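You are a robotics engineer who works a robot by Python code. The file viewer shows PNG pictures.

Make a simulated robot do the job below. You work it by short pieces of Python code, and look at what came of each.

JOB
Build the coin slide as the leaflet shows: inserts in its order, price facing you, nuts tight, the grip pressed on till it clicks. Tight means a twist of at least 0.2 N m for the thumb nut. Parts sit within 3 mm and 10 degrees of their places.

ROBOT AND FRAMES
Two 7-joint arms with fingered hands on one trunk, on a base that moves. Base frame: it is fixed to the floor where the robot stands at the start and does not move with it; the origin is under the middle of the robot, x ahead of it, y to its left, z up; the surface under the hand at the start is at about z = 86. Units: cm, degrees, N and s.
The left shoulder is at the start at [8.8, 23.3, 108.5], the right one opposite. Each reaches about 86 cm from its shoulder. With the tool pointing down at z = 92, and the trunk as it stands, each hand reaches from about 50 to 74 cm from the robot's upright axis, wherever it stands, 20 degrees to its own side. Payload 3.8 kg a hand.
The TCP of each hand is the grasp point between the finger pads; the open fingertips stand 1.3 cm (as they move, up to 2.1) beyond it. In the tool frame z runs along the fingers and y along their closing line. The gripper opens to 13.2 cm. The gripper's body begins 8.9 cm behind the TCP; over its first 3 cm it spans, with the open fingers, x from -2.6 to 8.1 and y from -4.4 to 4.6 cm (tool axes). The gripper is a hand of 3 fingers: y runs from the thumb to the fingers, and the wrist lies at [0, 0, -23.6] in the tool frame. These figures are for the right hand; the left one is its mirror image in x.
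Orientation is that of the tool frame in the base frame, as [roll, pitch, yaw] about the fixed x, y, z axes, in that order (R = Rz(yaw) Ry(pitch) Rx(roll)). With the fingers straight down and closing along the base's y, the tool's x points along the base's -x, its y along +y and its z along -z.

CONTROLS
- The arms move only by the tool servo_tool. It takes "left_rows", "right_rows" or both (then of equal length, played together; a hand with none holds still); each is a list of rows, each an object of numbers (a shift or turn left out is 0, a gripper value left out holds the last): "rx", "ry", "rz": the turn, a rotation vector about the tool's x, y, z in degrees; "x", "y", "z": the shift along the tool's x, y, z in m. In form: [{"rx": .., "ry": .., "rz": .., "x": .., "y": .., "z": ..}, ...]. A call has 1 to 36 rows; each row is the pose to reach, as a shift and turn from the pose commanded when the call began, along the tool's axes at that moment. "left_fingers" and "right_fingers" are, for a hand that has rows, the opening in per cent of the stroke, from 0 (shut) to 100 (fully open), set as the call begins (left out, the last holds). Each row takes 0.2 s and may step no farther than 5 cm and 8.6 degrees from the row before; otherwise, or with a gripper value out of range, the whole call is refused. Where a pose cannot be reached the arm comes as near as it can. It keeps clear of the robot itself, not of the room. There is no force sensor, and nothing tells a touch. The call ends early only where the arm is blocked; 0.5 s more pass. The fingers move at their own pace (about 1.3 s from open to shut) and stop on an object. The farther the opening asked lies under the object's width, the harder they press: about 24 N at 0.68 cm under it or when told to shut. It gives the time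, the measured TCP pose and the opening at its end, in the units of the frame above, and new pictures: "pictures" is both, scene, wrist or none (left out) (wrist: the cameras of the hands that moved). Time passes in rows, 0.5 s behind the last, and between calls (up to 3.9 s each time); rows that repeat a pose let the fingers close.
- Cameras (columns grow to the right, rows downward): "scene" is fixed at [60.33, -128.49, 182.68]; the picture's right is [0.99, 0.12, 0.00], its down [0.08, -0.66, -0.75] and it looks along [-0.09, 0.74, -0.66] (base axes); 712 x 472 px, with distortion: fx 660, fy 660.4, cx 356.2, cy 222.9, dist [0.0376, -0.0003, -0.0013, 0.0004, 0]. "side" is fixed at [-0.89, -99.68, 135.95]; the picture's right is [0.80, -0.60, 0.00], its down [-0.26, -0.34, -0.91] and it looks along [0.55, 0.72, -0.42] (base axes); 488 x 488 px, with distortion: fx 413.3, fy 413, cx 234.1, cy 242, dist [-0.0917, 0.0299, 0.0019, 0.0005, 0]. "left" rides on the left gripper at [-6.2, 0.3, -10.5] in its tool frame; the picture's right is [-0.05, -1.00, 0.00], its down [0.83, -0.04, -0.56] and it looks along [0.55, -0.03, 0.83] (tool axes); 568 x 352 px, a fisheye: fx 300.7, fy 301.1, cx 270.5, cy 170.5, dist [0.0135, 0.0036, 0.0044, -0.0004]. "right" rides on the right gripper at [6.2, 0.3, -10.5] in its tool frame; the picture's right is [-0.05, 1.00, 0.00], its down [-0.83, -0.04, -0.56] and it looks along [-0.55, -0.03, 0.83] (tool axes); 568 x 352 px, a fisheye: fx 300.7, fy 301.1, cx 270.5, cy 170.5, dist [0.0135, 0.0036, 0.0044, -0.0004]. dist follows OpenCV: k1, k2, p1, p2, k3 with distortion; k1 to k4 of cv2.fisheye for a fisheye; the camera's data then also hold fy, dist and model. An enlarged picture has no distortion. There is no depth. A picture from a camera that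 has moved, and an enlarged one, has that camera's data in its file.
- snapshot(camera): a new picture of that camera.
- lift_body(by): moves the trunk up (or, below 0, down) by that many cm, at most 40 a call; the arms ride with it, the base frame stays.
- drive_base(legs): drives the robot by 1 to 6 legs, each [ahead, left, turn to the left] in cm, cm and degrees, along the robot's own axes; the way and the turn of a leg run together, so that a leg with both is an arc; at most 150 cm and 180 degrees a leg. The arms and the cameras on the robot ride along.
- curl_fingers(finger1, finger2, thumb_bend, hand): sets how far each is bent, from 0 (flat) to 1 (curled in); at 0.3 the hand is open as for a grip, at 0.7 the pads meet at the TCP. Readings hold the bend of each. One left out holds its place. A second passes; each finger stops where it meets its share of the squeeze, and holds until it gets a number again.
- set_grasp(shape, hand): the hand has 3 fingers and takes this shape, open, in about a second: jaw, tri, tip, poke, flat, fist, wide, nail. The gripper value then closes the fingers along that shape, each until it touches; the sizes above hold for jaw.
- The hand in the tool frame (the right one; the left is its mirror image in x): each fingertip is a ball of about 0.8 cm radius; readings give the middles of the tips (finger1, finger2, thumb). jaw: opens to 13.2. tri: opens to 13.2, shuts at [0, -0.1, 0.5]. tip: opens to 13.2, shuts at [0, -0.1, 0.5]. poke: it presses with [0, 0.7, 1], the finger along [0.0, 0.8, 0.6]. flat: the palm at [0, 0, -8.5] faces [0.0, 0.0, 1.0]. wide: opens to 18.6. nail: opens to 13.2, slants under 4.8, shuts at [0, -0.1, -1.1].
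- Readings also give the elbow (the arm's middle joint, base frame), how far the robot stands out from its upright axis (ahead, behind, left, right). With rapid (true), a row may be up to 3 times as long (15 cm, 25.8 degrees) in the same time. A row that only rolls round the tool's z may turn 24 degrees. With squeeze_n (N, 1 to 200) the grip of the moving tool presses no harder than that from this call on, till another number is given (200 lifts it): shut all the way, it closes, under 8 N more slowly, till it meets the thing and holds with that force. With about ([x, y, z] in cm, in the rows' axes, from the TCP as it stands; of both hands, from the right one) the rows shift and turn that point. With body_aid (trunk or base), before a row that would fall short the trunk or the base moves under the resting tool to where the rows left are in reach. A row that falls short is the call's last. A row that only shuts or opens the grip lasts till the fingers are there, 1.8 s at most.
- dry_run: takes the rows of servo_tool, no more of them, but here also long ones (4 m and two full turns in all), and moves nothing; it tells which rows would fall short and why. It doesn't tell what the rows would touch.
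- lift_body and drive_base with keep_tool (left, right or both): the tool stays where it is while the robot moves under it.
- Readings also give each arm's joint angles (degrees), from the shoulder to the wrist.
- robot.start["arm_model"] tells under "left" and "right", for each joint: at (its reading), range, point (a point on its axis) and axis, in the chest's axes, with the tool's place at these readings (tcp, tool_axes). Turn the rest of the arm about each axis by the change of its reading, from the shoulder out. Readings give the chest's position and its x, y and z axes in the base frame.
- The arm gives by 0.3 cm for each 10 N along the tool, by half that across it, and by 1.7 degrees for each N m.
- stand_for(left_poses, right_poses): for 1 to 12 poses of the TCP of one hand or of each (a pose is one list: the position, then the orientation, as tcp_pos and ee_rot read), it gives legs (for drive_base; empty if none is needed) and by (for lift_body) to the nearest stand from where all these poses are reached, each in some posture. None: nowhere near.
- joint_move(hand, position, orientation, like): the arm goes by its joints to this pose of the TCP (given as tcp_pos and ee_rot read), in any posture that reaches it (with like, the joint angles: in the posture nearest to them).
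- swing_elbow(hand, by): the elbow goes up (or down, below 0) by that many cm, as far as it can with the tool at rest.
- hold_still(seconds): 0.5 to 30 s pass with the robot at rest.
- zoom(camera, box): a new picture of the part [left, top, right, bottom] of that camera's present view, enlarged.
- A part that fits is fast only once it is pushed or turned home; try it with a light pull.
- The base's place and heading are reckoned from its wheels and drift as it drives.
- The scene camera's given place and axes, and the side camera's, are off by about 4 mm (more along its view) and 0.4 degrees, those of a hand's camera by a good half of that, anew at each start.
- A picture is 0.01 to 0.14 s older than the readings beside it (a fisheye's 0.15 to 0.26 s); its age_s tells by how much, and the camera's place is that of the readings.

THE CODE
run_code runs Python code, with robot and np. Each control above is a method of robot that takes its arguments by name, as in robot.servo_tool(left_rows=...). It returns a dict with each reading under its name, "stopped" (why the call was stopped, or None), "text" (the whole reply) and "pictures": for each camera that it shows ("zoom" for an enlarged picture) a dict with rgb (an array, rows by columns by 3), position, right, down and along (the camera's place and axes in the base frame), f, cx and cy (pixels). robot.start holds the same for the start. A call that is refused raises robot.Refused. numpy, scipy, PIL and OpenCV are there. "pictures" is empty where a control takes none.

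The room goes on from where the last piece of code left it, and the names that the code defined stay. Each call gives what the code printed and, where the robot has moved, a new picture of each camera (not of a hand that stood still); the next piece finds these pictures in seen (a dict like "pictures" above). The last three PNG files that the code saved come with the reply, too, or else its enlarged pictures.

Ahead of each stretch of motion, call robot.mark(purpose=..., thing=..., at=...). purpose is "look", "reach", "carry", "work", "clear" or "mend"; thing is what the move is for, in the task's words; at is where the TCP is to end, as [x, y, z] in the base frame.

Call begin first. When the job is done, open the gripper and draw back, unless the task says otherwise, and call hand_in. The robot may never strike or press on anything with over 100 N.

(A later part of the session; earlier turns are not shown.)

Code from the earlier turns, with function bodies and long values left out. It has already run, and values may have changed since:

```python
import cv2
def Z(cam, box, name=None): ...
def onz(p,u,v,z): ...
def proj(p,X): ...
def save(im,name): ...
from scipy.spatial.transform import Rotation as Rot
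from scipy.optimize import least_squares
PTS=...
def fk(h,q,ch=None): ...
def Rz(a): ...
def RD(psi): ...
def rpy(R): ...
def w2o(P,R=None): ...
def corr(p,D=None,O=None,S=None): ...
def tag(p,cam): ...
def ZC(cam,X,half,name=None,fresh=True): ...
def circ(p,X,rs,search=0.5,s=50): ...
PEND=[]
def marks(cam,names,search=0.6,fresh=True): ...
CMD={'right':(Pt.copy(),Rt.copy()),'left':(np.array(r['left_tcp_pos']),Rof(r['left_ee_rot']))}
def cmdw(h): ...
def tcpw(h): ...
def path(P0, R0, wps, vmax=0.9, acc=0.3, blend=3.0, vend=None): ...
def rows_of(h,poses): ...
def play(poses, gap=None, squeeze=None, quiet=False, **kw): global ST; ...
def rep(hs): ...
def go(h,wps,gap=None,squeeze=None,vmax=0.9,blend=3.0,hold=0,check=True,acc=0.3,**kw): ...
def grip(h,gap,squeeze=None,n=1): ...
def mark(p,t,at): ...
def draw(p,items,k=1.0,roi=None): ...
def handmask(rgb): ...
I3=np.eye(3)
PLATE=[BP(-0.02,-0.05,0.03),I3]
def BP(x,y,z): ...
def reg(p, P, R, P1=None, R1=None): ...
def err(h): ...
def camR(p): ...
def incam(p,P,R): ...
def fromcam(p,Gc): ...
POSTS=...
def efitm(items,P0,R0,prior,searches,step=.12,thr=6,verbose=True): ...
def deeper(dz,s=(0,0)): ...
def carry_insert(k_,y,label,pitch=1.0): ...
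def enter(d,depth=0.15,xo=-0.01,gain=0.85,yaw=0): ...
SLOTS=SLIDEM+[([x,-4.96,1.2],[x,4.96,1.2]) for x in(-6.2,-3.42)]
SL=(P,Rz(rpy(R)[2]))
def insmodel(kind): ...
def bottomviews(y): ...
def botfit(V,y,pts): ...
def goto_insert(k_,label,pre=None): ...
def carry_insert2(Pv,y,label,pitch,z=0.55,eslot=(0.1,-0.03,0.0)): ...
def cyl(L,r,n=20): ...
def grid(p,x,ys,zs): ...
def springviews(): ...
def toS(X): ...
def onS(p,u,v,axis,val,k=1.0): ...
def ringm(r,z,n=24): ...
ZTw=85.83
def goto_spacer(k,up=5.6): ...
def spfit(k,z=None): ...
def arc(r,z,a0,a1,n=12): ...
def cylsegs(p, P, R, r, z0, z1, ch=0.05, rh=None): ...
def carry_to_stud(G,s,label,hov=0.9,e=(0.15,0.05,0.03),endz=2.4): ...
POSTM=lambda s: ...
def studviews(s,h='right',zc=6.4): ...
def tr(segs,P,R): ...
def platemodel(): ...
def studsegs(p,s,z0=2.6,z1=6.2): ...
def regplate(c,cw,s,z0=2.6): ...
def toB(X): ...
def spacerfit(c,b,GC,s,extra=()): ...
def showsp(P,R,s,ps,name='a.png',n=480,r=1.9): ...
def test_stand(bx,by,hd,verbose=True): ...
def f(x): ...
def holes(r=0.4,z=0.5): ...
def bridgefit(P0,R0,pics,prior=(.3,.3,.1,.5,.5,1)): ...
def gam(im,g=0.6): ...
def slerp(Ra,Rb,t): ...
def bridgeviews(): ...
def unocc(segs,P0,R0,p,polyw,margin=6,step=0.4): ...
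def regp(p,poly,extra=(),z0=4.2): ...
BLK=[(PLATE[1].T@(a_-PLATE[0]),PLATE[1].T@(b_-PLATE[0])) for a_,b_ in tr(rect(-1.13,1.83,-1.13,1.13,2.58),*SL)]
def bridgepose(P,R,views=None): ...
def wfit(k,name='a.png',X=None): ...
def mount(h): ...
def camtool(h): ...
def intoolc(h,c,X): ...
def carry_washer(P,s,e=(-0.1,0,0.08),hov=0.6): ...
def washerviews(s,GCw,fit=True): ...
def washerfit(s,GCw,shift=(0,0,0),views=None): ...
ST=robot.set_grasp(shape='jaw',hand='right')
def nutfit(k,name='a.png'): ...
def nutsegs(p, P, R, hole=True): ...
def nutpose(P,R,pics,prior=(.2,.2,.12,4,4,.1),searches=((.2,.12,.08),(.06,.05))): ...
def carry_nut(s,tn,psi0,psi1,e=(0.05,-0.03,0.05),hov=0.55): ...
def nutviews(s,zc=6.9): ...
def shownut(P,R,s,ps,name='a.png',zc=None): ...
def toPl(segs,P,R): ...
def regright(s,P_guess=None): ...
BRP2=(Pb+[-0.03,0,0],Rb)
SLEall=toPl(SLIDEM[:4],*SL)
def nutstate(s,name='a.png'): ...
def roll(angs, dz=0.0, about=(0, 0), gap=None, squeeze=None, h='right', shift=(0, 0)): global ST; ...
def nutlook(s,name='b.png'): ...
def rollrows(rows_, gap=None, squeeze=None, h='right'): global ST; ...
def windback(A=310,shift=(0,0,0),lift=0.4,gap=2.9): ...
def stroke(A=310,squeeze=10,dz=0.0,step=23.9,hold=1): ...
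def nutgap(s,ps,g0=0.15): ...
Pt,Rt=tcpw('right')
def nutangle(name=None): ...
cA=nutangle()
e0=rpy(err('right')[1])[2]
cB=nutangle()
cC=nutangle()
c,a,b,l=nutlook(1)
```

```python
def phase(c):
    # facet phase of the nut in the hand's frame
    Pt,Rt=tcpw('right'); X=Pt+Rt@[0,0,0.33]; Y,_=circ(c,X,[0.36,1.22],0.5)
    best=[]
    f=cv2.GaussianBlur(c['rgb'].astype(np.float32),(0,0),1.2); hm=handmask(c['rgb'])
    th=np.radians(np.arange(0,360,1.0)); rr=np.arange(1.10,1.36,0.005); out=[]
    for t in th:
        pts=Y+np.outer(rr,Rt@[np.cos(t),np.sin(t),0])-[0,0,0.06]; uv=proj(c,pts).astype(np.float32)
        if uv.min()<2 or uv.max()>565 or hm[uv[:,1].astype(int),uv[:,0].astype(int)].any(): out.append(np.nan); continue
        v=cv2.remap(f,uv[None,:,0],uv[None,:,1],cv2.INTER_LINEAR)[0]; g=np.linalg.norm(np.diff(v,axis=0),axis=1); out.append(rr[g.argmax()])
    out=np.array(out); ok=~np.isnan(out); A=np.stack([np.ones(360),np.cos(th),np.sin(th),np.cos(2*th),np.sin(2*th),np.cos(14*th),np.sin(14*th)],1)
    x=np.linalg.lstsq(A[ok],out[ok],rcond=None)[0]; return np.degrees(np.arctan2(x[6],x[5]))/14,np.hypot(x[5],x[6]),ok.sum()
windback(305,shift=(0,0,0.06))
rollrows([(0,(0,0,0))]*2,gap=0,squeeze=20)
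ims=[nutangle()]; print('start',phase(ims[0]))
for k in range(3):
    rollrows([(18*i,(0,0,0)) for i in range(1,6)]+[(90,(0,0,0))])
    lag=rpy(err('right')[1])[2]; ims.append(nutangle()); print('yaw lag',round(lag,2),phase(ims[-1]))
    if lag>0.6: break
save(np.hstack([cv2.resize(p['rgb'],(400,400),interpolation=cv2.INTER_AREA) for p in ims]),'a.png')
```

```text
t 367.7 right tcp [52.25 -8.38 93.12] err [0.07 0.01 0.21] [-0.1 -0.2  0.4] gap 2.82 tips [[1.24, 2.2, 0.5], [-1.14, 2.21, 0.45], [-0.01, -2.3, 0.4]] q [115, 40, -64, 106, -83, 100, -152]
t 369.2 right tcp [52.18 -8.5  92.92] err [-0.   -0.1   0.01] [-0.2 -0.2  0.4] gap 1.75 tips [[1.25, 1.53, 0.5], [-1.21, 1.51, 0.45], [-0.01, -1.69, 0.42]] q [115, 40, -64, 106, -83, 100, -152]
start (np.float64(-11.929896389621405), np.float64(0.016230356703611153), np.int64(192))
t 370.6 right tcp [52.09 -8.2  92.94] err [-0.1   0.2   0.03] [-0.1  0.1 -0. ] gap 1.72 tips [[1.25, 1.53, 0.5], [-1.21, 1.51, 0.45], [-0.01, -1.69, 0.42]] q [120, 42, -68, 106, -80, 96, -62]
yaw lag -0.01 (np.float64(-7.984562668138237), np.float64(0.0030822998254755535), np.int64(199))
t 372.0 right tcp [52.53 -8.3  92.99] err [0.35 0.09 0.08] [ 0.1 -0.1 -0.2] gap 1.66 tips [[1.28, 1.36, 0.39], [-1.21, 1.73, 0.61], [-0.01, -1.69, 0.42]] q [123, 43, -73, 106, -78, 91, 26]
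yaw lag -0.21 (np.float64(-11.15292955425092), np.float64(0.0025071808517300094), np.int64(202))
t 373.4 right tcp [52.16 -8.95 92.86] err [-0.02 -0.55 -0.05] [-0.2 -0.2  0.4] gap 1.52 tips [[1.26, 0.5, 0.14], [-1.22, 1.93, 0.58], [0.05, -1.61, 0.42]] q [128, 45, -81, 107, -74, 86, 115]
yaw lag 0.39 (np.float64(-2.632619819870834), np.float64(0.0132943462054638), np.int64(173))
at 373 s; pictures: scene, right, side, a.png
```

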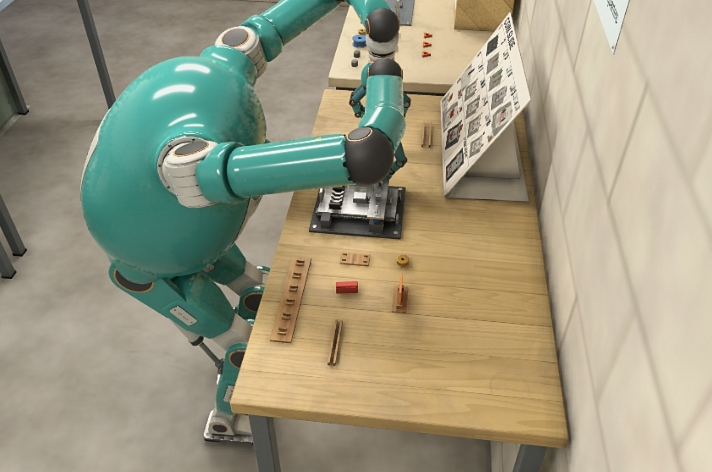

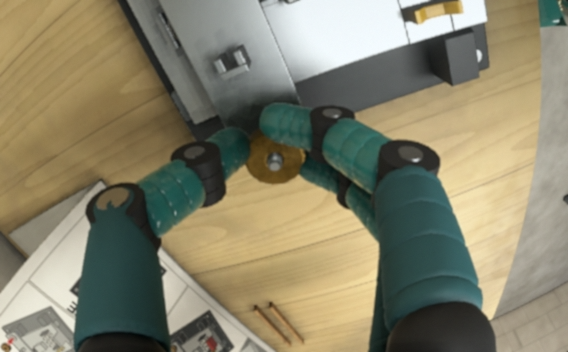

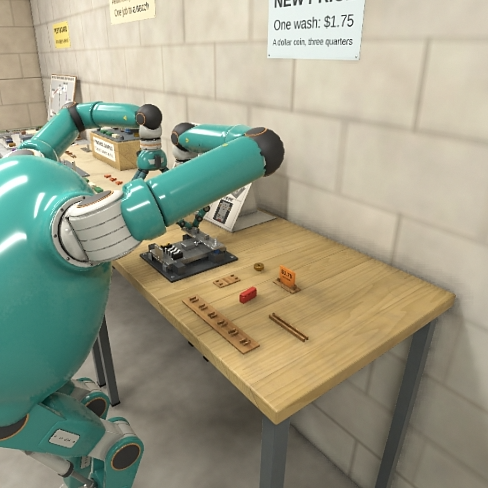

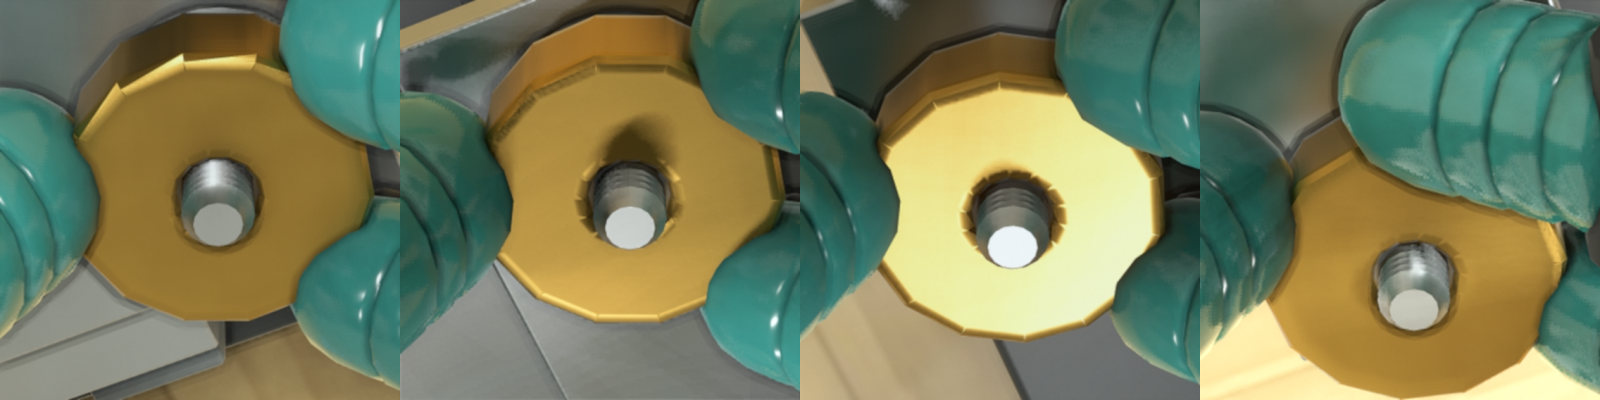

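```python
def twistshot():
    Pt,Rt=tcpw('right'); r=Z('right',[108,0,460,352]); p=corr(tag(r,'right')); return p,Pt,Rt,np.array(ST['right_joint angles'])
def relpose(A,B):
    pa,pb=A[0],B[0]; ga=cv2.cvtColor(pa['rgb'],cv2.COLOR_RGB2GRAY); gb=cv2.cvtColor(pb['rgb'],cv2.COLOR_RGB2GRAY)
    def hp(g): g=g.astype(np.float32); h=g-cv2.GaussianBlur(g,(0,0),6); return np.clip(128+5*h,0,255).astype(np.uint8)
    m=~cv2.dilate((handmask(pa['rgb'])|handmask(pb['rgb'])).astype(np.uint8),np.ones((35,35))).astype(bool)
    pts=cv2.goodFeaturesToTrack(hp(ga),600,0.01,7,mask=m.astype(np.uint8)*255,blockSize=7)[:,0]
    q,st,_=cv2.calcOpticalFlowPyrLK(hp(ga),hp(gb),pts[:,None],None,winSize=(25,25),maxLevel=3); q=q[:,0]
    b_,st2,_=cv2.calcOpticalFlowPyrLK(hp(gb),hp(ga),q[:,None],None,winSize=(25,25),maxLevel=3)
    ok=(st[:,0]>0)&(st2[:,0]>0)&(np.linalg.norm(b_[:,0]-pts,axis=1)<0.4); X=[];U=[]
    for (u,v),w in zip(pts[ok],q[ok]):
        x=None
        for z,(x0,x1,y0,y1) in((4.42,(2.6,6.4,-8.1,8.1)),(2.2,(-8.6,8.5,-5.1,5.1)),(0,(-10.1,10.1,-9,9))):
            t=toB(onz(pa,u,v,PLATE[0][2]+z))
            if x0<t[0]<x1 and y0<t[1]<y1: x=onz(pa,u,v,PLATE[0][2]+z); break
        if x is None:
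            x=onz(pa,u,v,ZTw)
            if x[0]<32 or (x[0]>66 and x[1]>-9): continue
        X.append(x);U.append(w)
    X=np.array(X);U=np.array(U); c0=A[1]
    def f(x):
        Q=Rot.from_rotvec(np.radians(x[3:])).as_matrix(); p=dict(pb); p['position']=c0+Q@(pa['position']-c0)+x[:3]
        for k in('right','down','along'): p[k]=Q@pa[k]
        return (proj(p,X)-U).ravel()
    S=least_squares(f,np.zeros(6),loss='cauchy',f_scale=0.4); print('n',len(X),'shift',S.x[:3].round(3),'turn',S.x[3:].round(2),'med',np.median(np.abs(S.fun)).round(2))
    print('by readings',(B[1]-A[1]).round(2),rpy(B[2]@A[2].T).round(2),(B[3]-A[3]).round(1))
A=twistshot()
rollrows([(0,(0,0,0))]*3,gap=3.2)
B=twistshot(); relpose(A,B)
save(np.hstack([A[0]['rgb'],B[0]['rgb']]),'a.png')
c,a,b,l=nutlook(1); nutgap(1,(a,b),-0.05)
```

```text
t 375.0 right tcp [52.15 -8.28 93.01] err [-0.03  0.12  0.1 ] [ 0.1 -0.4  0.5] gap 3.3 tips [[1.18, 2.41, 0.5], [-1.17, 2.34, 0.46], [0.02, -2.48, 0.39]] q [129, 44, -81, 106, -74, 86, 115]
n 106 shift [-0.081  0.725  0.132] turn [ 0.31 -0.14 -0.67] med 0.29
by readings [-0.    0.67  0.15] [ 0.28 -0.11  0.1 ] [ 0.2 -0.6  0.2 -0.4  0.  -0.3  0.1]
side [ 0.015 -0.009 -0.061]
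scene [ 0.002 -0.001 -0.197]
at 375 s; pictures: scene, right, side, a.png, b.png
```

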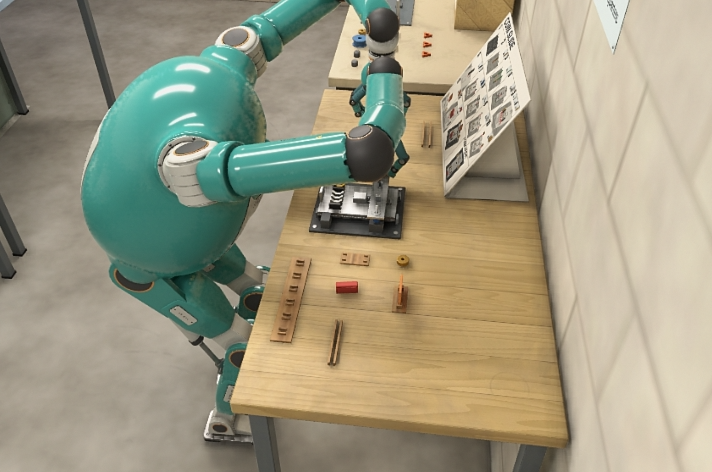

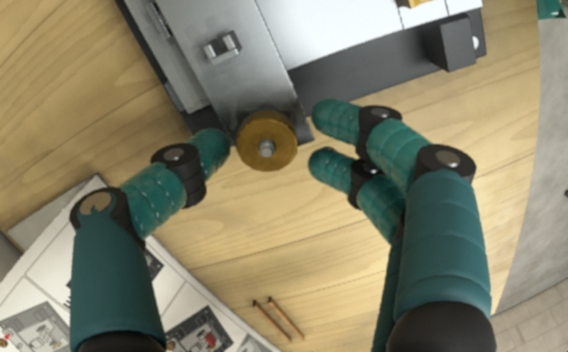

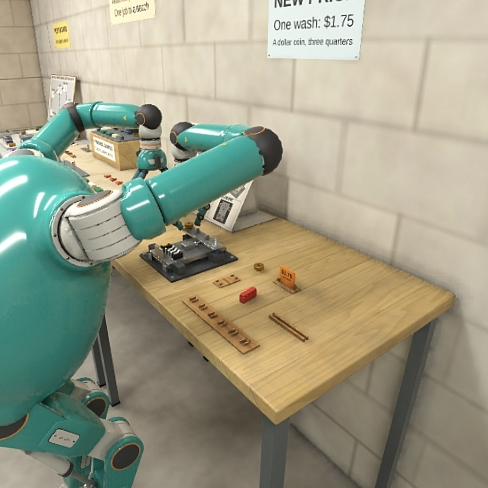

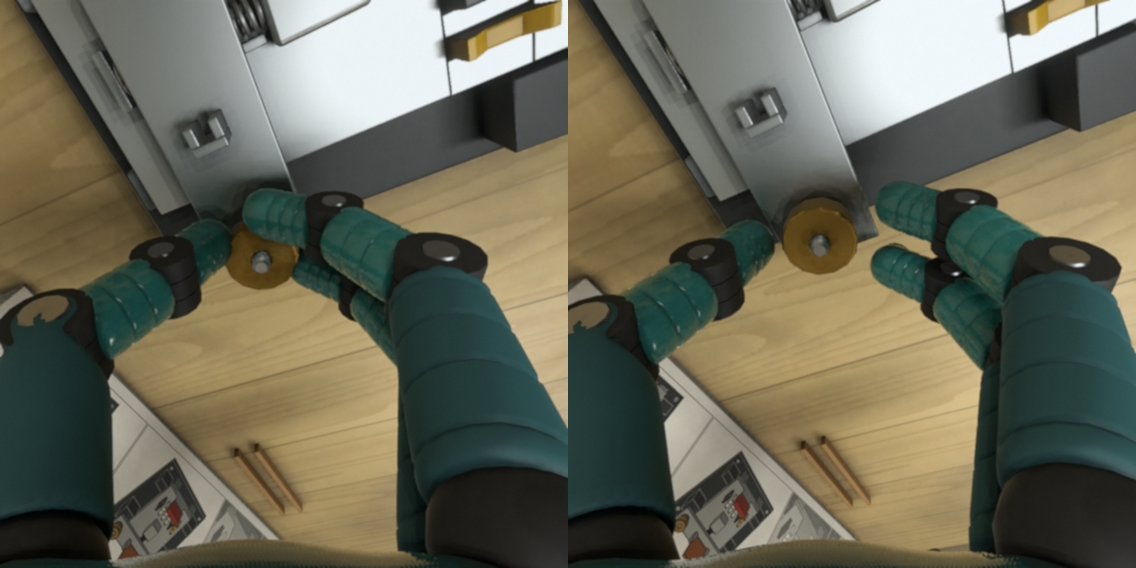

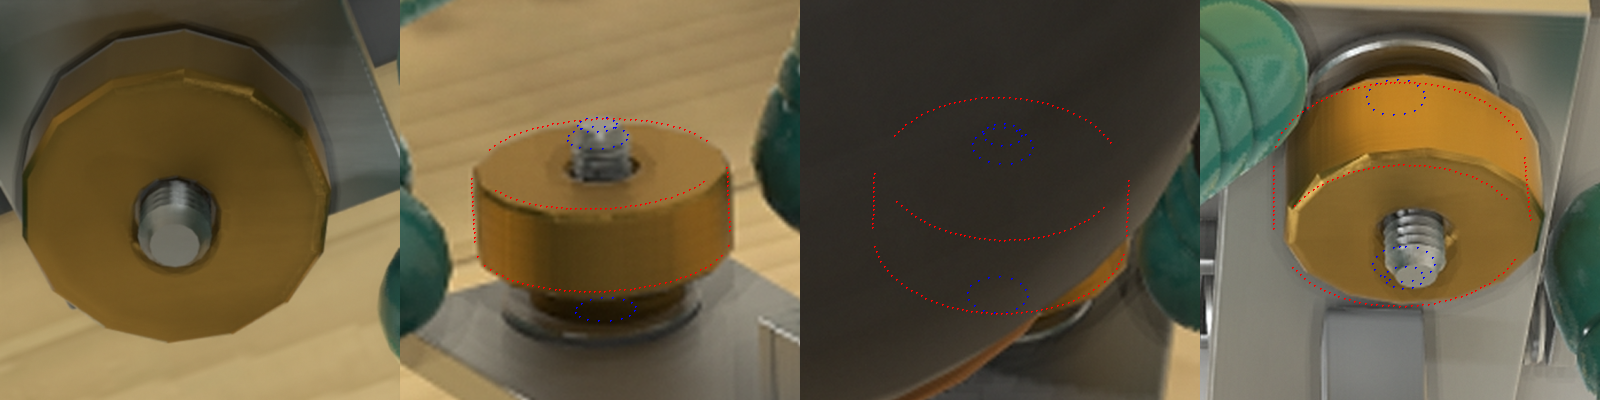

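```python
def edgerel(A,B):
    out=[]
    for p,Pt,Rt,q in (A,B):
        polyb=[BP(x,y,z) for x in(2.7,6.3) for y in(-8,8) for z in(3.9,4.42)]
        S=toPl([([6,1.8,.5],[-7.5,1.8,.5]),([6,-1.8,.5],[-7.5,-1.8,.5])],*BRP2)+unocc(SLEall+toPl(SLOTS,*SL)[:0]+BLK+list(POSTS[16:]),*PLATE,p,polyb)
        Pf,Rf=efitm([(p,S)],*PLATE,prior=(.5,.5,.5,1,1,2),searches=(.3,.15,.08,.05),thr=1.5,verbose=False); p2=reg(p,Pf,Rf); out.append(p2)
        print((Pf-PLATE[0]).round(2),rpy(Rf@PLATE[1].T).round(2))
    print('turn',rpy(camR(out[1])@camR(out[0]).T).round(2),'shift',(out[1]['position']-out[0]['position']).round(2),' by picture data',rpy(camR(B[0])@camR(A[0]).T).round(2))
edgerel(A,B)
fa=fk('right',A[3]); fb=fk('right',B[3]); print((fb[0]-fa[0]).round(2),rpy(fb[1]@fa[1].T).round(2))
```

```text
[-0.01  0.18  0.02] [ 0.03  0.34 -0.71]
[0.14 0.22 0.04] [ 0.07  0.42 -0.01]
turn [ 0.42 -0.09 -0.65] shift [-0.15  0.63  0.05]  by picture data [ 0.45 -0.01  0.04]
[-0.09  0.57  0.16] [ 0.5  -0.1   0.19]
at 375 s; pictures: none, as the robot has not moved
```

```python
def psi_of(R): return np.degrees(np.arctan2(-R[1,0],-R[0,0]))
def rollpath(h,psi0,wps,k=2.6,**kw):
    # wps: (P,psi[,speed]); tool stays vertical; rolls up to k*8.6 degrees a row
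    P0=cmdw(h)[0]
    ps=path(P0,RD(0),[(w[0],RD((w[1]-psi0)/k))+tuple(w[2:]) for w in wps],**kw)
    return [(P,psi0+k*((psi_of(R)+180)%360-180)) for P,R in ps]
def playroll(h,psi0,ps,gap=None,squeeze=None,hold=0,other=None):
    global ST
    Pc,Rc=CMD[h]; ps=ps+[ps[-1]]*hold; assert len(ps)<=36
    rows=[dict(rz=float(-(a_-psi0)),**{k_:float(v/100) for k_,v in zip('xyz',Rc.T@(w2o(P)-Pc))}) for P,a_ in ps]
    kw={h+'_rows':rows}
    if gap is not None: kw[h+'_fingers']=float(gap/13.2*100)
    if squeeze: kw['squeeze_n']=squeeze
    if other:
        oh,op=other; op=op+[op[-1]]*(len(ps)-len(op)); kw[oh+'_rows']=rows_of(oh,op)
    ST=robot.servo_tool(**kw); CMD[h]=(w2o(ps[-1][0]),Rc@Rz(-(ps[-1][1]-psi0)))
    if other: CMD[oh]=w2o(*op[-1])
    if ST['stopped']: print('STOPPED',ST['text'])
    rep([h])
PEND.clear(); v=marks('scene',['n1'])+marks('side',['n1']); PEND.clear(); save(np.hstack(v),'b.png')
Pc,Rc=cmdw('right'); p0=psi_of(Rc)%360; print(p0,rpy(Rc))
Rn=RD(235); Pg=np.array([PTS['n1'][0],PTS['n1'][1],ZTw+1.68])-Rn@[0,0.12,0]-[0.08,0,0.05]
ps=rollpath('right',p0,[(Pc+[0,0,3.6],p0+5,0.35),(Pc+[2.5,-8,4.6],p0+70),([Pg[0],Pg[1]+1,95.8],225),(Pg+[0,0,3.5],235),(Pg+[0,0,1.7],235,0.3)],blend=1.5,acc=0.3,vmax=0.85)
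print(len(ps),np.abs(np.diff([p[1] for p in ps])).max())
mark('reach','thumb nut',Pg)
try:
    playroll('right',p0,ps,gap=3.6,hold=2); Y,c=nutfit('n1')
except robot.Refused as e: print('refused',e)
```

```text
0 scene n1 [ 0.012 -0.032]
1 side n1 [-0.065 -0.066]
68.99999999999747 [-180.    0. -111.]
15 18.531138340115547
refused row 4 steps farther than a row can; nothing moved
at 375 s; pictures: scene, side, b.png
```

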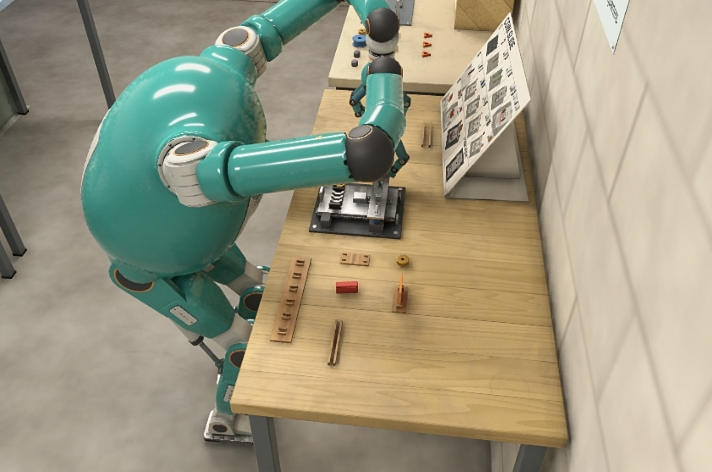

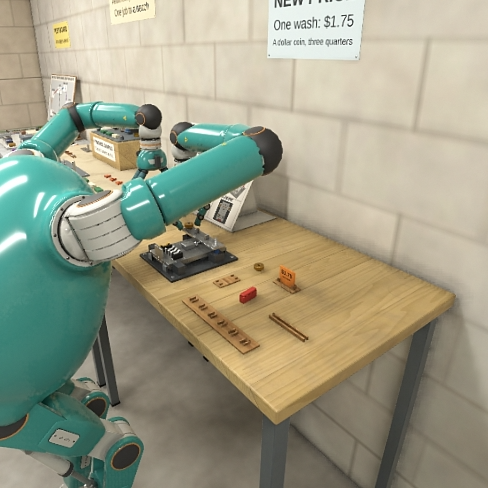

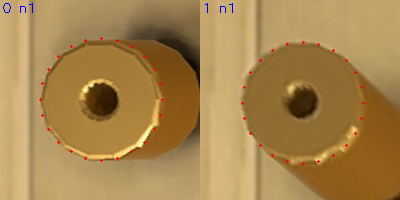

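```python
ps=rollpath('right',p0,[(Pc+[0,0,3.6],p0+12,0.5),(Pc+[2.5,-8,4.6],p0+65),([Pg[0],Pg[1]+1,95.8],200),(Pg+[0,0,3.2],232),(Pg+[0,0,1.7],235,0.3)],k=1.0,blend=1.5,acc=0.35,vmax=0.97)
print(len(ps),np.abs(np.diff([p[1] for p in ps])).max())
playroll('right',p0,ps,gap=3.6,hold=2); Y,c=nutfit('n1')
X=BP(4.5,-6.6,4.6); a=ZC('side',X,14); b=ZC('scene',X,20); save(np.hstack([a['rgb'][:470],b['rgb'][:470]]),'b.png')
```

```text
25 8.220736054415113
t 380.5 right tcp [ 58.48 -30.88  89.27] err [0.01 0.08 0.11] [-0.1 -0.   0.4] gap 3.64 tips [[1.12, 2.61, 0.43], [-1.2, 2.6, 0.57], [-0.02, -2.68, 0.42]] q [103, 77, -65, 115, -83, 92, -79]
seen [-0.01  0.12  0.  ] in tool [0.01 0.07 1.97]
at 381 s; pictures: scene, right, side, a.png, b.png
```

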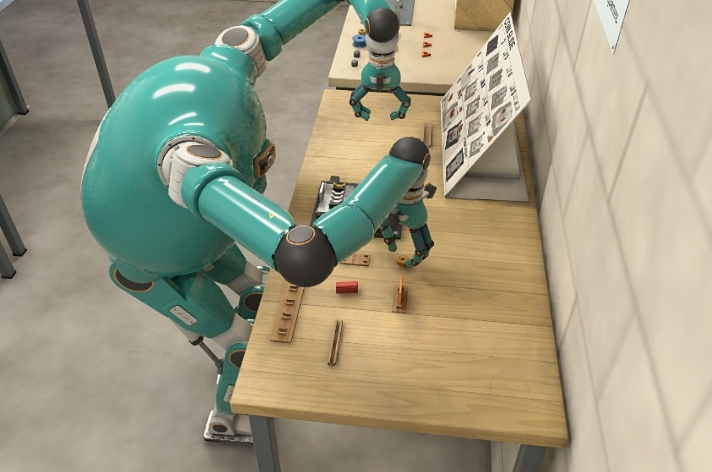

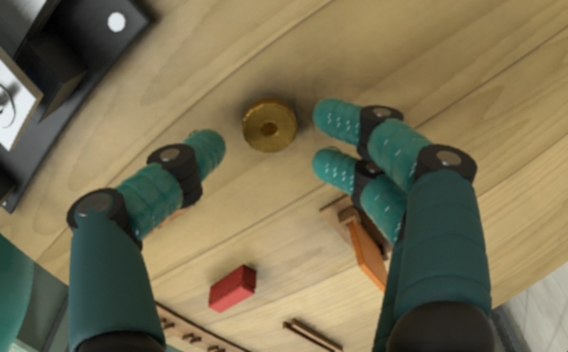

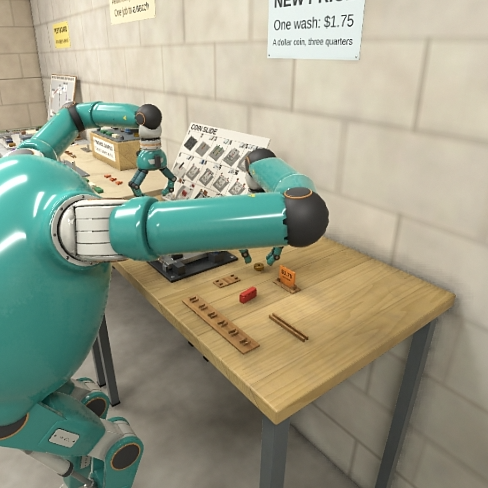

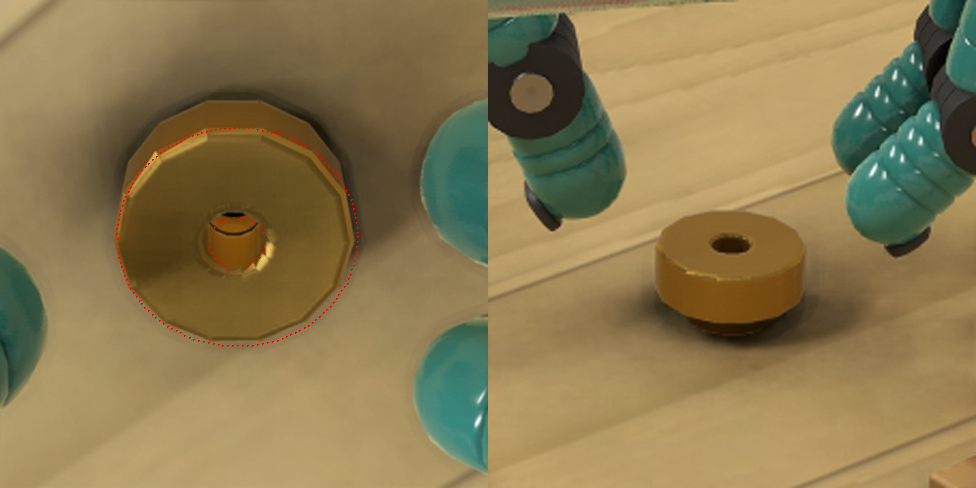

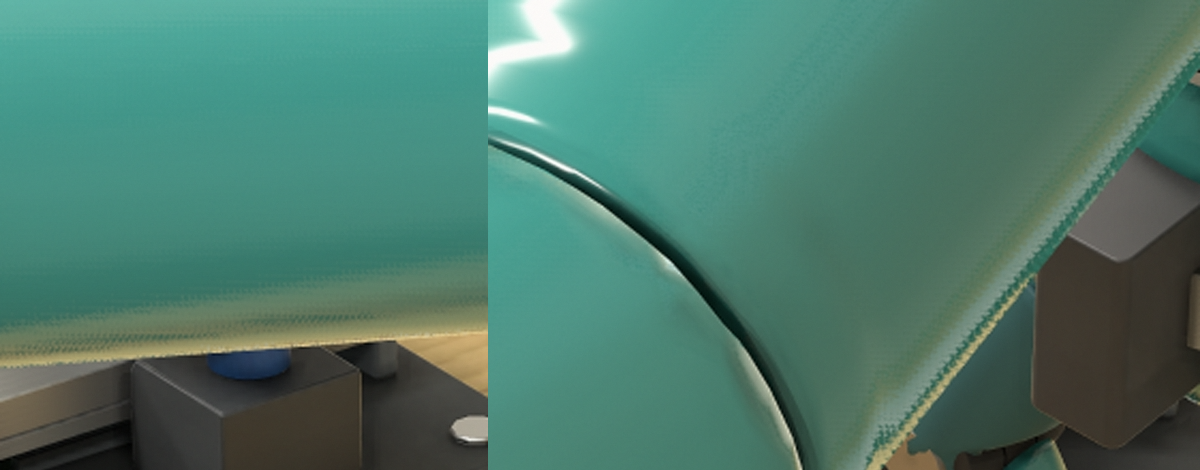

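```python
Pc,Rc=cmdw('right'); Pd=np.array([Pc[0],Pc[1],87.42])+Rc@[0.03,-0.03,0]
go('right',[(Pd,Rc)],vmax=0.14,hold=1,check=False)
grip('right',0,squeeze=10,n=3)
X=PTS['n1']; c=ZC('right',X,55); a=ZC('side',X,13)
Y,_=circ(c,X,[0.35,1.22],0.6)
P,R=nutpose(Y-[0,0,1.43],I3,[c]); tn=intoolc('right',c,P); print(P,rpy(R).round(1),tn.round(2))
P2,R2=nutpose(X-[0,0,1.43],I3,[a]); print(P2,rpy(R2).round(1))
save(np.hstack([draw(c,[(nutsegs(c,P,R),P,R,(255,0,0))],488/568),draw(a,[(nutsegs(a,P2,R2),P2,R2,(255,0,0))])]),'b.png')
GCn=incam(c,P,R)
if 1.4<ST['right_finger_gap']<1.95 and np.abs(rpy(R2)[:2]).max()<5:
    Pc,Rc=cmdw('right'); Rt=RD(332); Pt=BP(4.5,-6.6,6.42+0.5)-Rt@tn-np.array([0.03,0,0.08])
    mark('carry','thumb nut',Pt-[0,0,2])
    ps=rollpath('right',235,[(Pc+[0,0,1.6],235,0.25),(Pc+[-1,1.2,8.6],275),(Pt+[0.3,-0.5,1.6],326),(Pt+[0,0,0.9],332,0.45),(Pt,332,0.2)],k=1.0,blend=1.2,acc=0.3,vmax=0.95)
    playroll('right',235,ps,hold=3)
    P,R=nutstate(-1)
```

```text
t 381.7 right tcp [ 58.68 -30.8   87.67] err [0.22 0.12 0.25] [-0.1 -0.   0.3] gap 3.64 tips [[1.12, 2.61, 0.43], [-1.2, 2.6, 0.57], [-0.02, -2.68, 0.42]] q [101, 76, -66, 115, -85, 90, -78]
t 383.3 right tcp [ 58.67 -30.82  87.68] err [0.21 0.1  0.26] [-0.1 -0.   0.3] gap 1.79 tips [[1.23, 1.61, 0.51], [-1.17, 1.72, 0.48], [-0.03, -1.8, 0.49]] q [101, 76, -66, 115, -85, 90, -78]
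[ 58.713 -31.076  85.922] [-1.4  1.9 -0. ] [-0.05  0.13  1.52]
[ 58.745 -31.083  85.835] [ 2.  -1.1 -0. ]
t 387.6 right tcp [ 52.11 -21.8   95.07] err [ 0.02 -0.11  0.08] [-0.2 -0.4  0.2] gap 1.8 tips [[1.23, 1.61, 0.51], [-1.22, 1.62, 0.48], [-0.03, -1.8, 0.49]] q [111, 64, -58, 121, -76, 101, -153]
reg [-0.09  0.08  0.16] [ 0.01 -0.04 -0.09]
nut [ 0.162 -0.116  0.266] [-2.5  2.5 96.9] in hand shift [0.03 0.03 0.02]
at 388 s; pictures: scene, right, side, b.png, a.png
```

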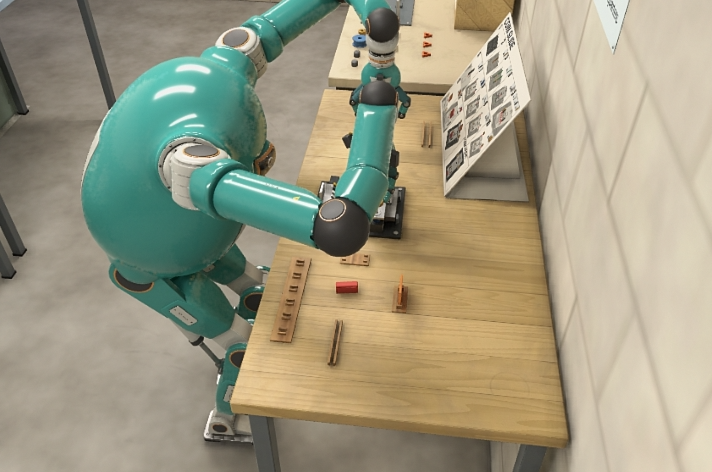

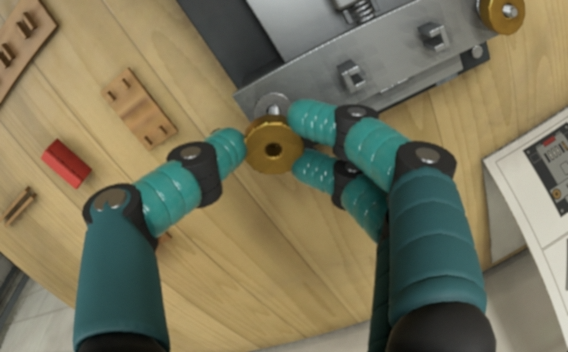

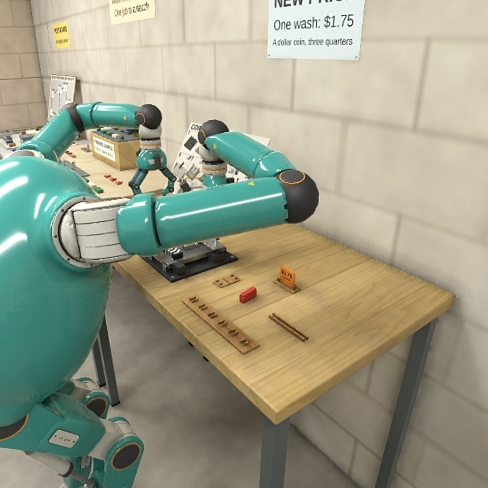

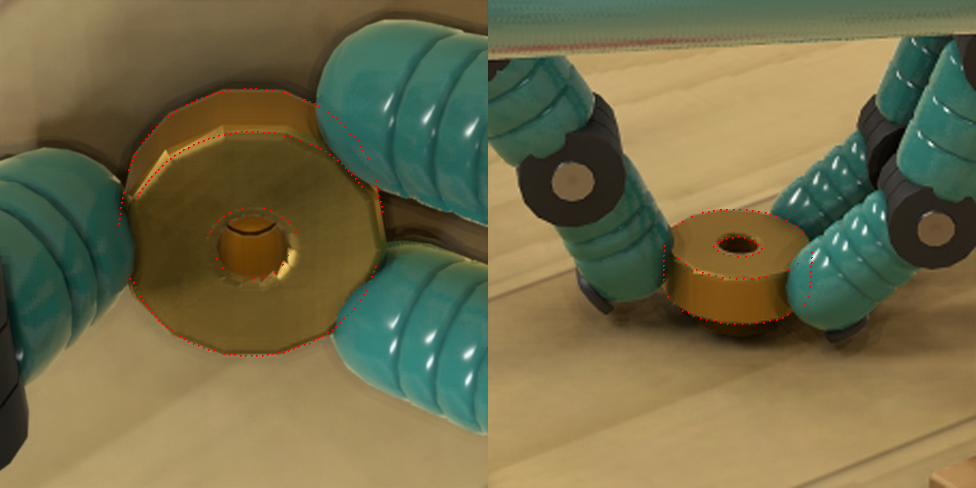

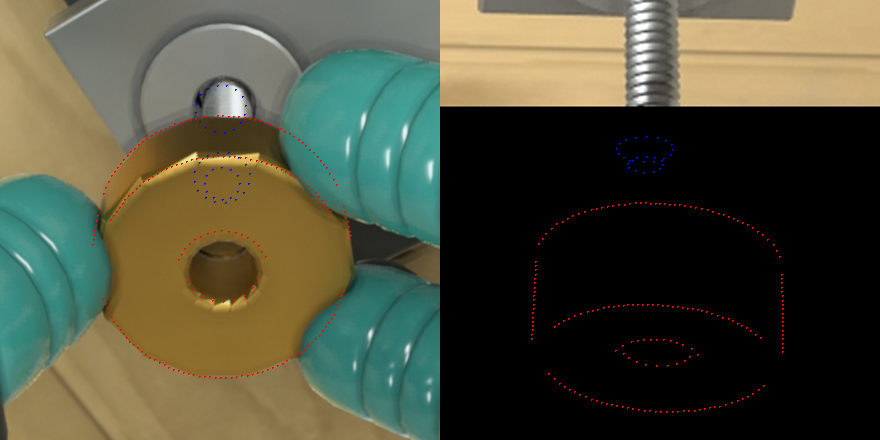

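```python
Pc,Rc=cmdw('right')
ps=[(Pc+np.array([-0.09,0.1,z]),Rc) for z in (-0.03,-0.18,-0.36,-0.58,-0.85)]
play({'right':ps+[ps[-1]]*2})
P,R=nutstate(-1)
```

```text
t 389.1 right tcp [ 52.17 -21.56  94.23] err [0.16 0.03 0.09] [-0.2 -0.4  0.2] gap 1.84 tips [[1.23, 1.61, 0.51], [-1.22, 1.62, 0.48], [-0.03, -1.8, 0.49]] q [110, 64, -58, 122, -77, 100, -153]
reg [-0.03  0.12  0.12] [ 0.02 -0.04 -0.06]
nut [ 0.088  0.11  -0.484] [-2.1  2.5 97. ] in hand shift [0.01 0.01 0.02]
at 389 s; pictures: scene, right, side, a.png
```

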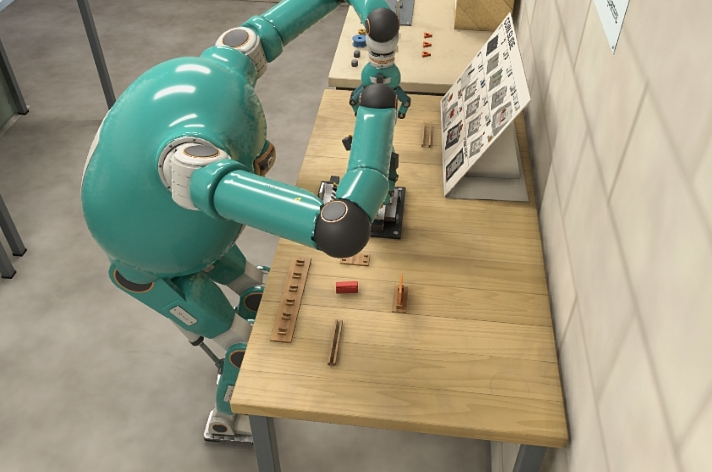

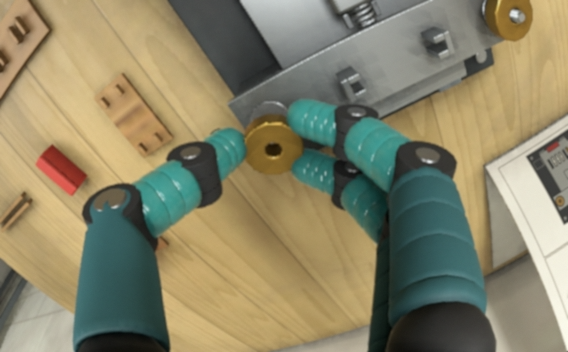

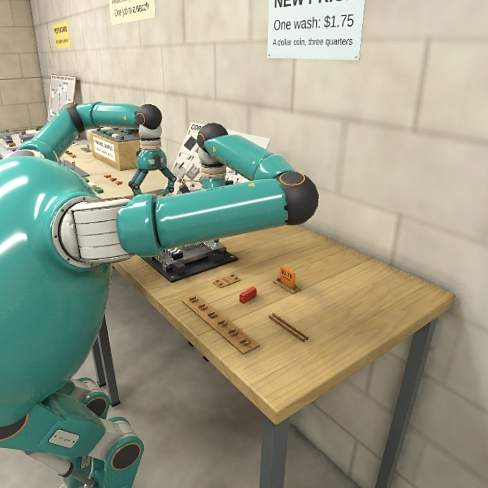

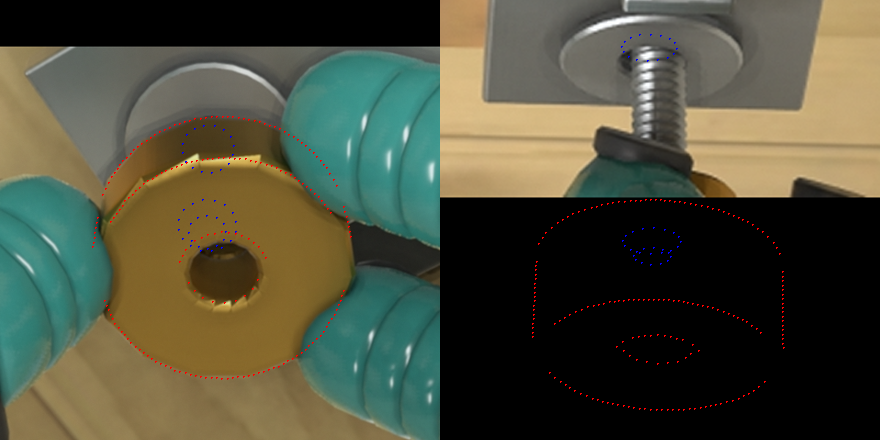

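```python
Pc,Rc=cmdw('right')
go('right',[(Pc+[-0.03,-0.05,-1.17],Rc)],vmax=0.07,hold=2,check=False)
c2=regright(-1); P,R=nutpose(*fromcam(c2,GCn),[c2],prior=(.2,.2,.05,2,2,.1)); tn=intoolc('right',c2,P+[0,0,1.43]); print((toB(P)-[4.5,-6.6,6.42]).round(3),tn)
save(nutangle()['rgb'],'a.png')
```

```text
t 390.4 right tcp [ 51.98 -21.6   93.29] err [0.01 0.03 0.32] [-0.1 -0.5  0.2] gap 1.83 tips [[1.22, 1.47, 0.51], [-1.22, 1.62, 0.48], [-0.03, -1.8, 0.49]] q [109, 64, -59, 122, -78, 99, -153]
reg [-0.17  0.2   0.07] [ 0.01 -0.03 -0.06]
[ 0.059  0.046 -1.414] [-0.116  0.107  0.068]
at 390 s; pictures: scene, right, side, a.png
```

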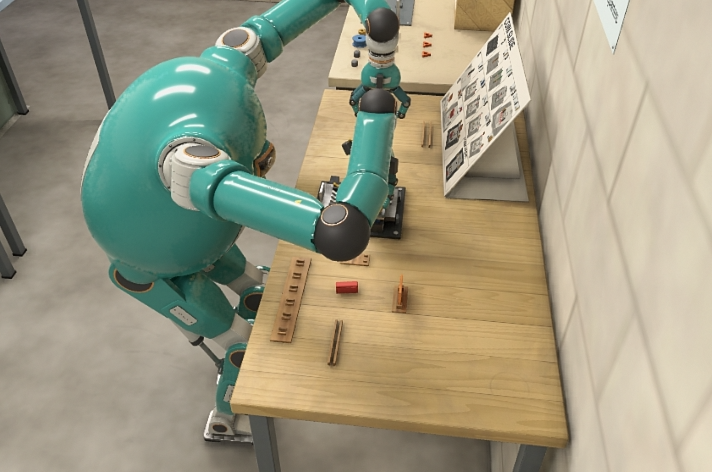

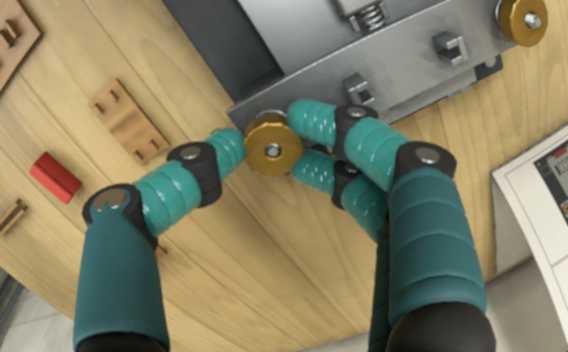

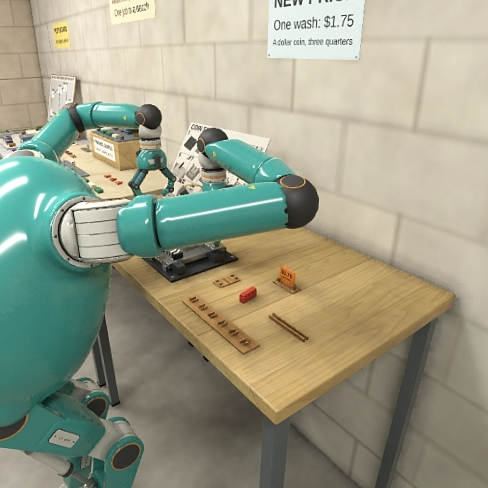

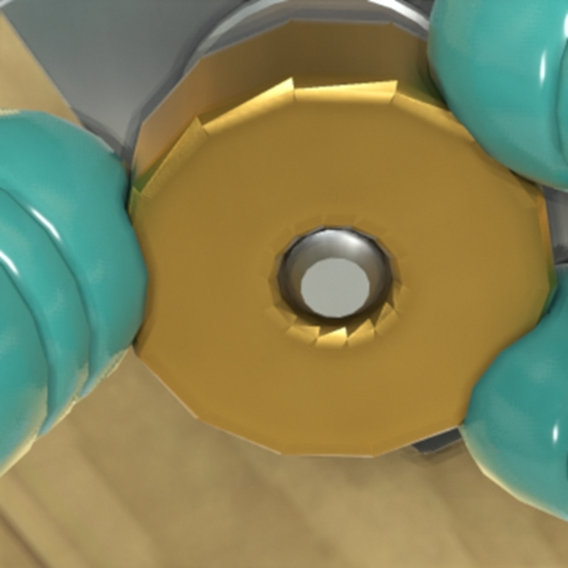

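```python
mark('work','thumb nut',cmdw('right')[0])
ang=[10,26]+[26+23.8*i for i in range(1,13)]
roll(ang+[ang[-1]],dz=0.0,about=tn[:2])
c,a,b,l=nutlook(-1); nutgap(-1,(a,b),0.26)
Pt,Rt=tcpw('right'); k1=ZC('right',Pt+Rt@[2,3,-1],50); 
def grid(p,x,ys,zs):
    p=dict(p); p['position']=Pt+Rt@camtool('right')
    S=[([x,y,zs[0]],[x,y,zs[-1]]) for y in ys]+[([x,ys[0],z],[x,ys[-1],z]) for z in zs]
    return draw(p,[(S,Pt,Rt,(255,255,0))])
a=ZC('side',BP(4.5,-4,6),16)
save(np.hstack([grid(k1,2.1,[1,2,3,4,5],[-3,-2,-1,0,1])[40:528],a['rgb']]),'a.png')
```

```text
t 393.7 right tcp [ 52.15 -21.7   93.21] err [0.1  0.04 0.24] [-0.  -0.2  0.1] gap 1.8 tips [[1.22, 1.47, 0.51], [-1.19, 1.74, 0.49], [-0.03, -1.8, 0.49]] q [126, 69, -81, 123, -73, 85, 155]
side [ 0.006 -0.004  0.264]
scene [-0.     0.     0.298]
at 394 s; pictures: scene, right, side, b.png, a.png
```

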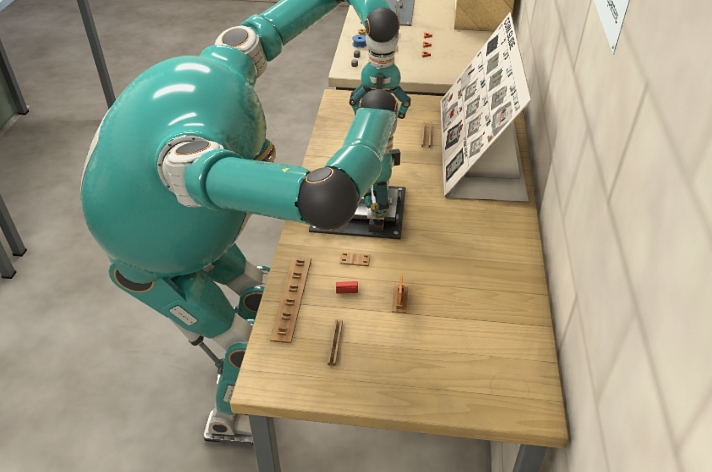

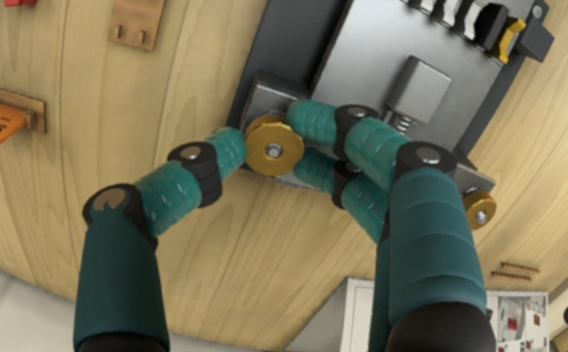

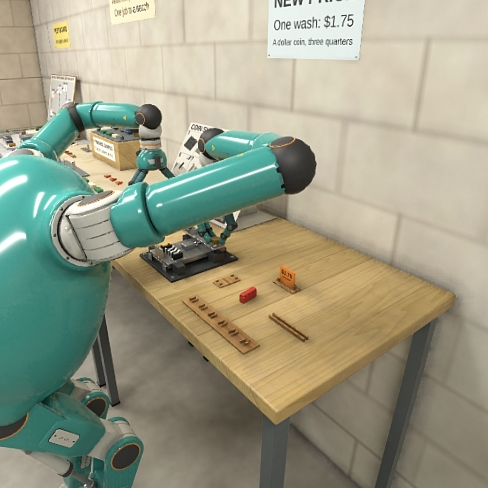

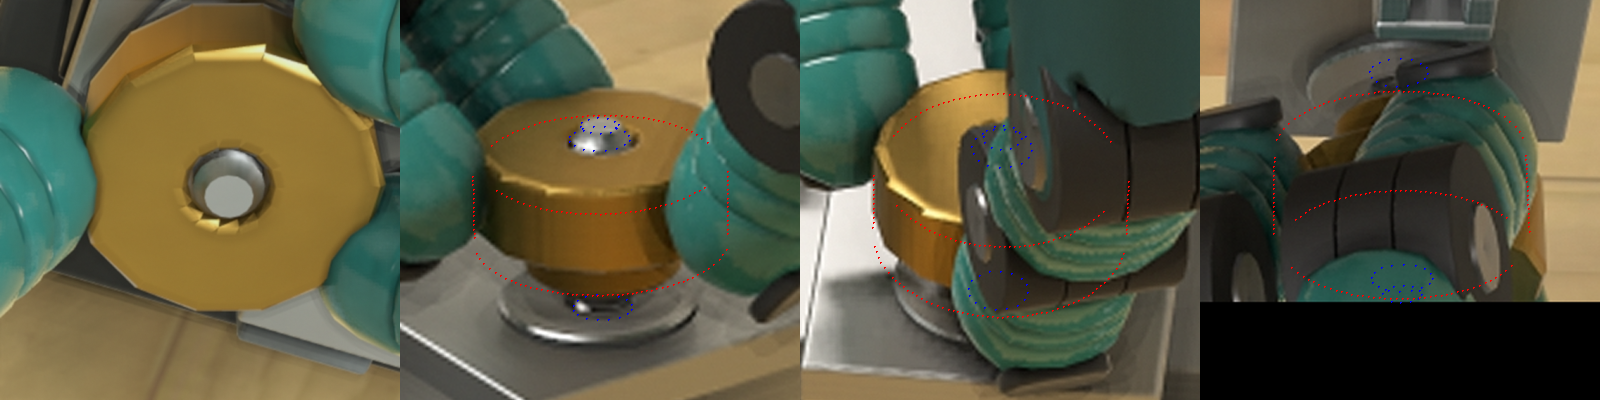

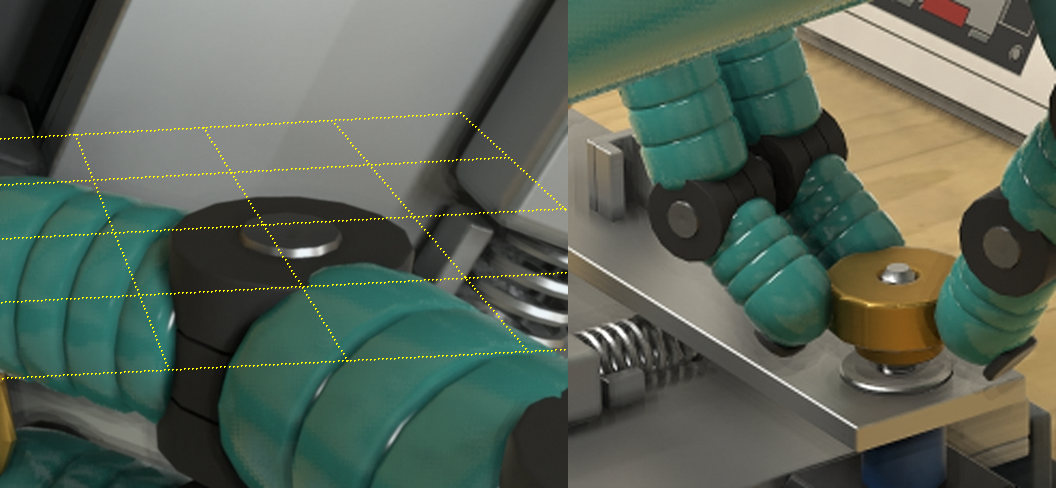

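```python
Pc,Rc=CMD['right']
windback(310,shift=Rc@[-0.08,0.07,0],lift=0.0,gap=2.85)
stroke(310,squeeze=12,dz=0.03,hold=0)
windback(310,lift=0.0,gap=2.85)
stroke(310,squeeze=12,dz=0.03,hold=1)
c,a,b,l=nutlook(-1); nutgap(-1,(a,),0.09); print(intoolc('right',c,onz(c,*proj(c,BP(4.5,-6.6,6.1)),PLATE[0][2]+6.1)))
```

```text
t 397.6 right tcp [ 52.   -21.48  93.07] err [-0.11  0.15  0.1 ] [0.1 0.  0.7] gap 2.97 tips [[1.14, 2.17, 0.52], [-1.17, 2.15, 0.47], [-0.03, -2.36, 0.43]] q [108, 64, -58, 122, -79, 99, -152]
t 398.7 right tcp [ 51.99 -21.45  93.04] err [-0.12  0.19  0.07] [-0.1  0.   0.4] gap 1.9 tips [[1.19, 1.58, 0.43], [-1.16, 1.65, 0.52], [-0.02, -1.87, 0.37]] q [108, 63, -58, 122, -79, 99, -152]
t 401.8 right tcp [ 52.29 -21.58  93.08] err [0.18 0.06 0.14] [-0.1  0.2  0.3] gap 1.71 tips [[1.22, 1.38, 0.55], [-1.16, 1.65, 0.52], [0.03, -1.8, 0.39]] q [124, 68, -80, 122, -74, 86, 155]
t 405.7 right tcp [ 52.3  -21.55  93.13] err [0.19 0.09 0.19] [-0.  -0.2  0.5] gap 2.79 tips [[1.21, 2.2, 0.41], [-1.16, 2.23, 0.56], [0.02, -2.3, 0.42]] q [109, 64, -60, 122, -79, 99, -152]
t 406.8 right tcp [ 52.31 -21.53  93.1 ] err [0.2  0.11 0.16] [ 0.  -0.1  0.4] gap 1.68 tips [[1.18, 1.56, 0.46], [-1.16, 1.53, 0.67], [-0.06, -1.83, 0.41]] q [109, 64, -60, 122, -79, 99, -152]
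t 410.0 right tcp [ 52.33 -21.55  93.06] err [0.22 0.09 0.15] [-0.1 -0.1 -0.2] gap 1.58 tips [[1.2, 1.4, 0.4], [-1.14, 1.36, 0.54], [-0.04, -1.84, 0.44]] q [125, 68, -81, 122, -74, 85, 156]
side [ 0.004 -0.003  0.097]
[ 0.017 -0.061  0.145]
at 410 s; pictures: scene, side, b.png
```

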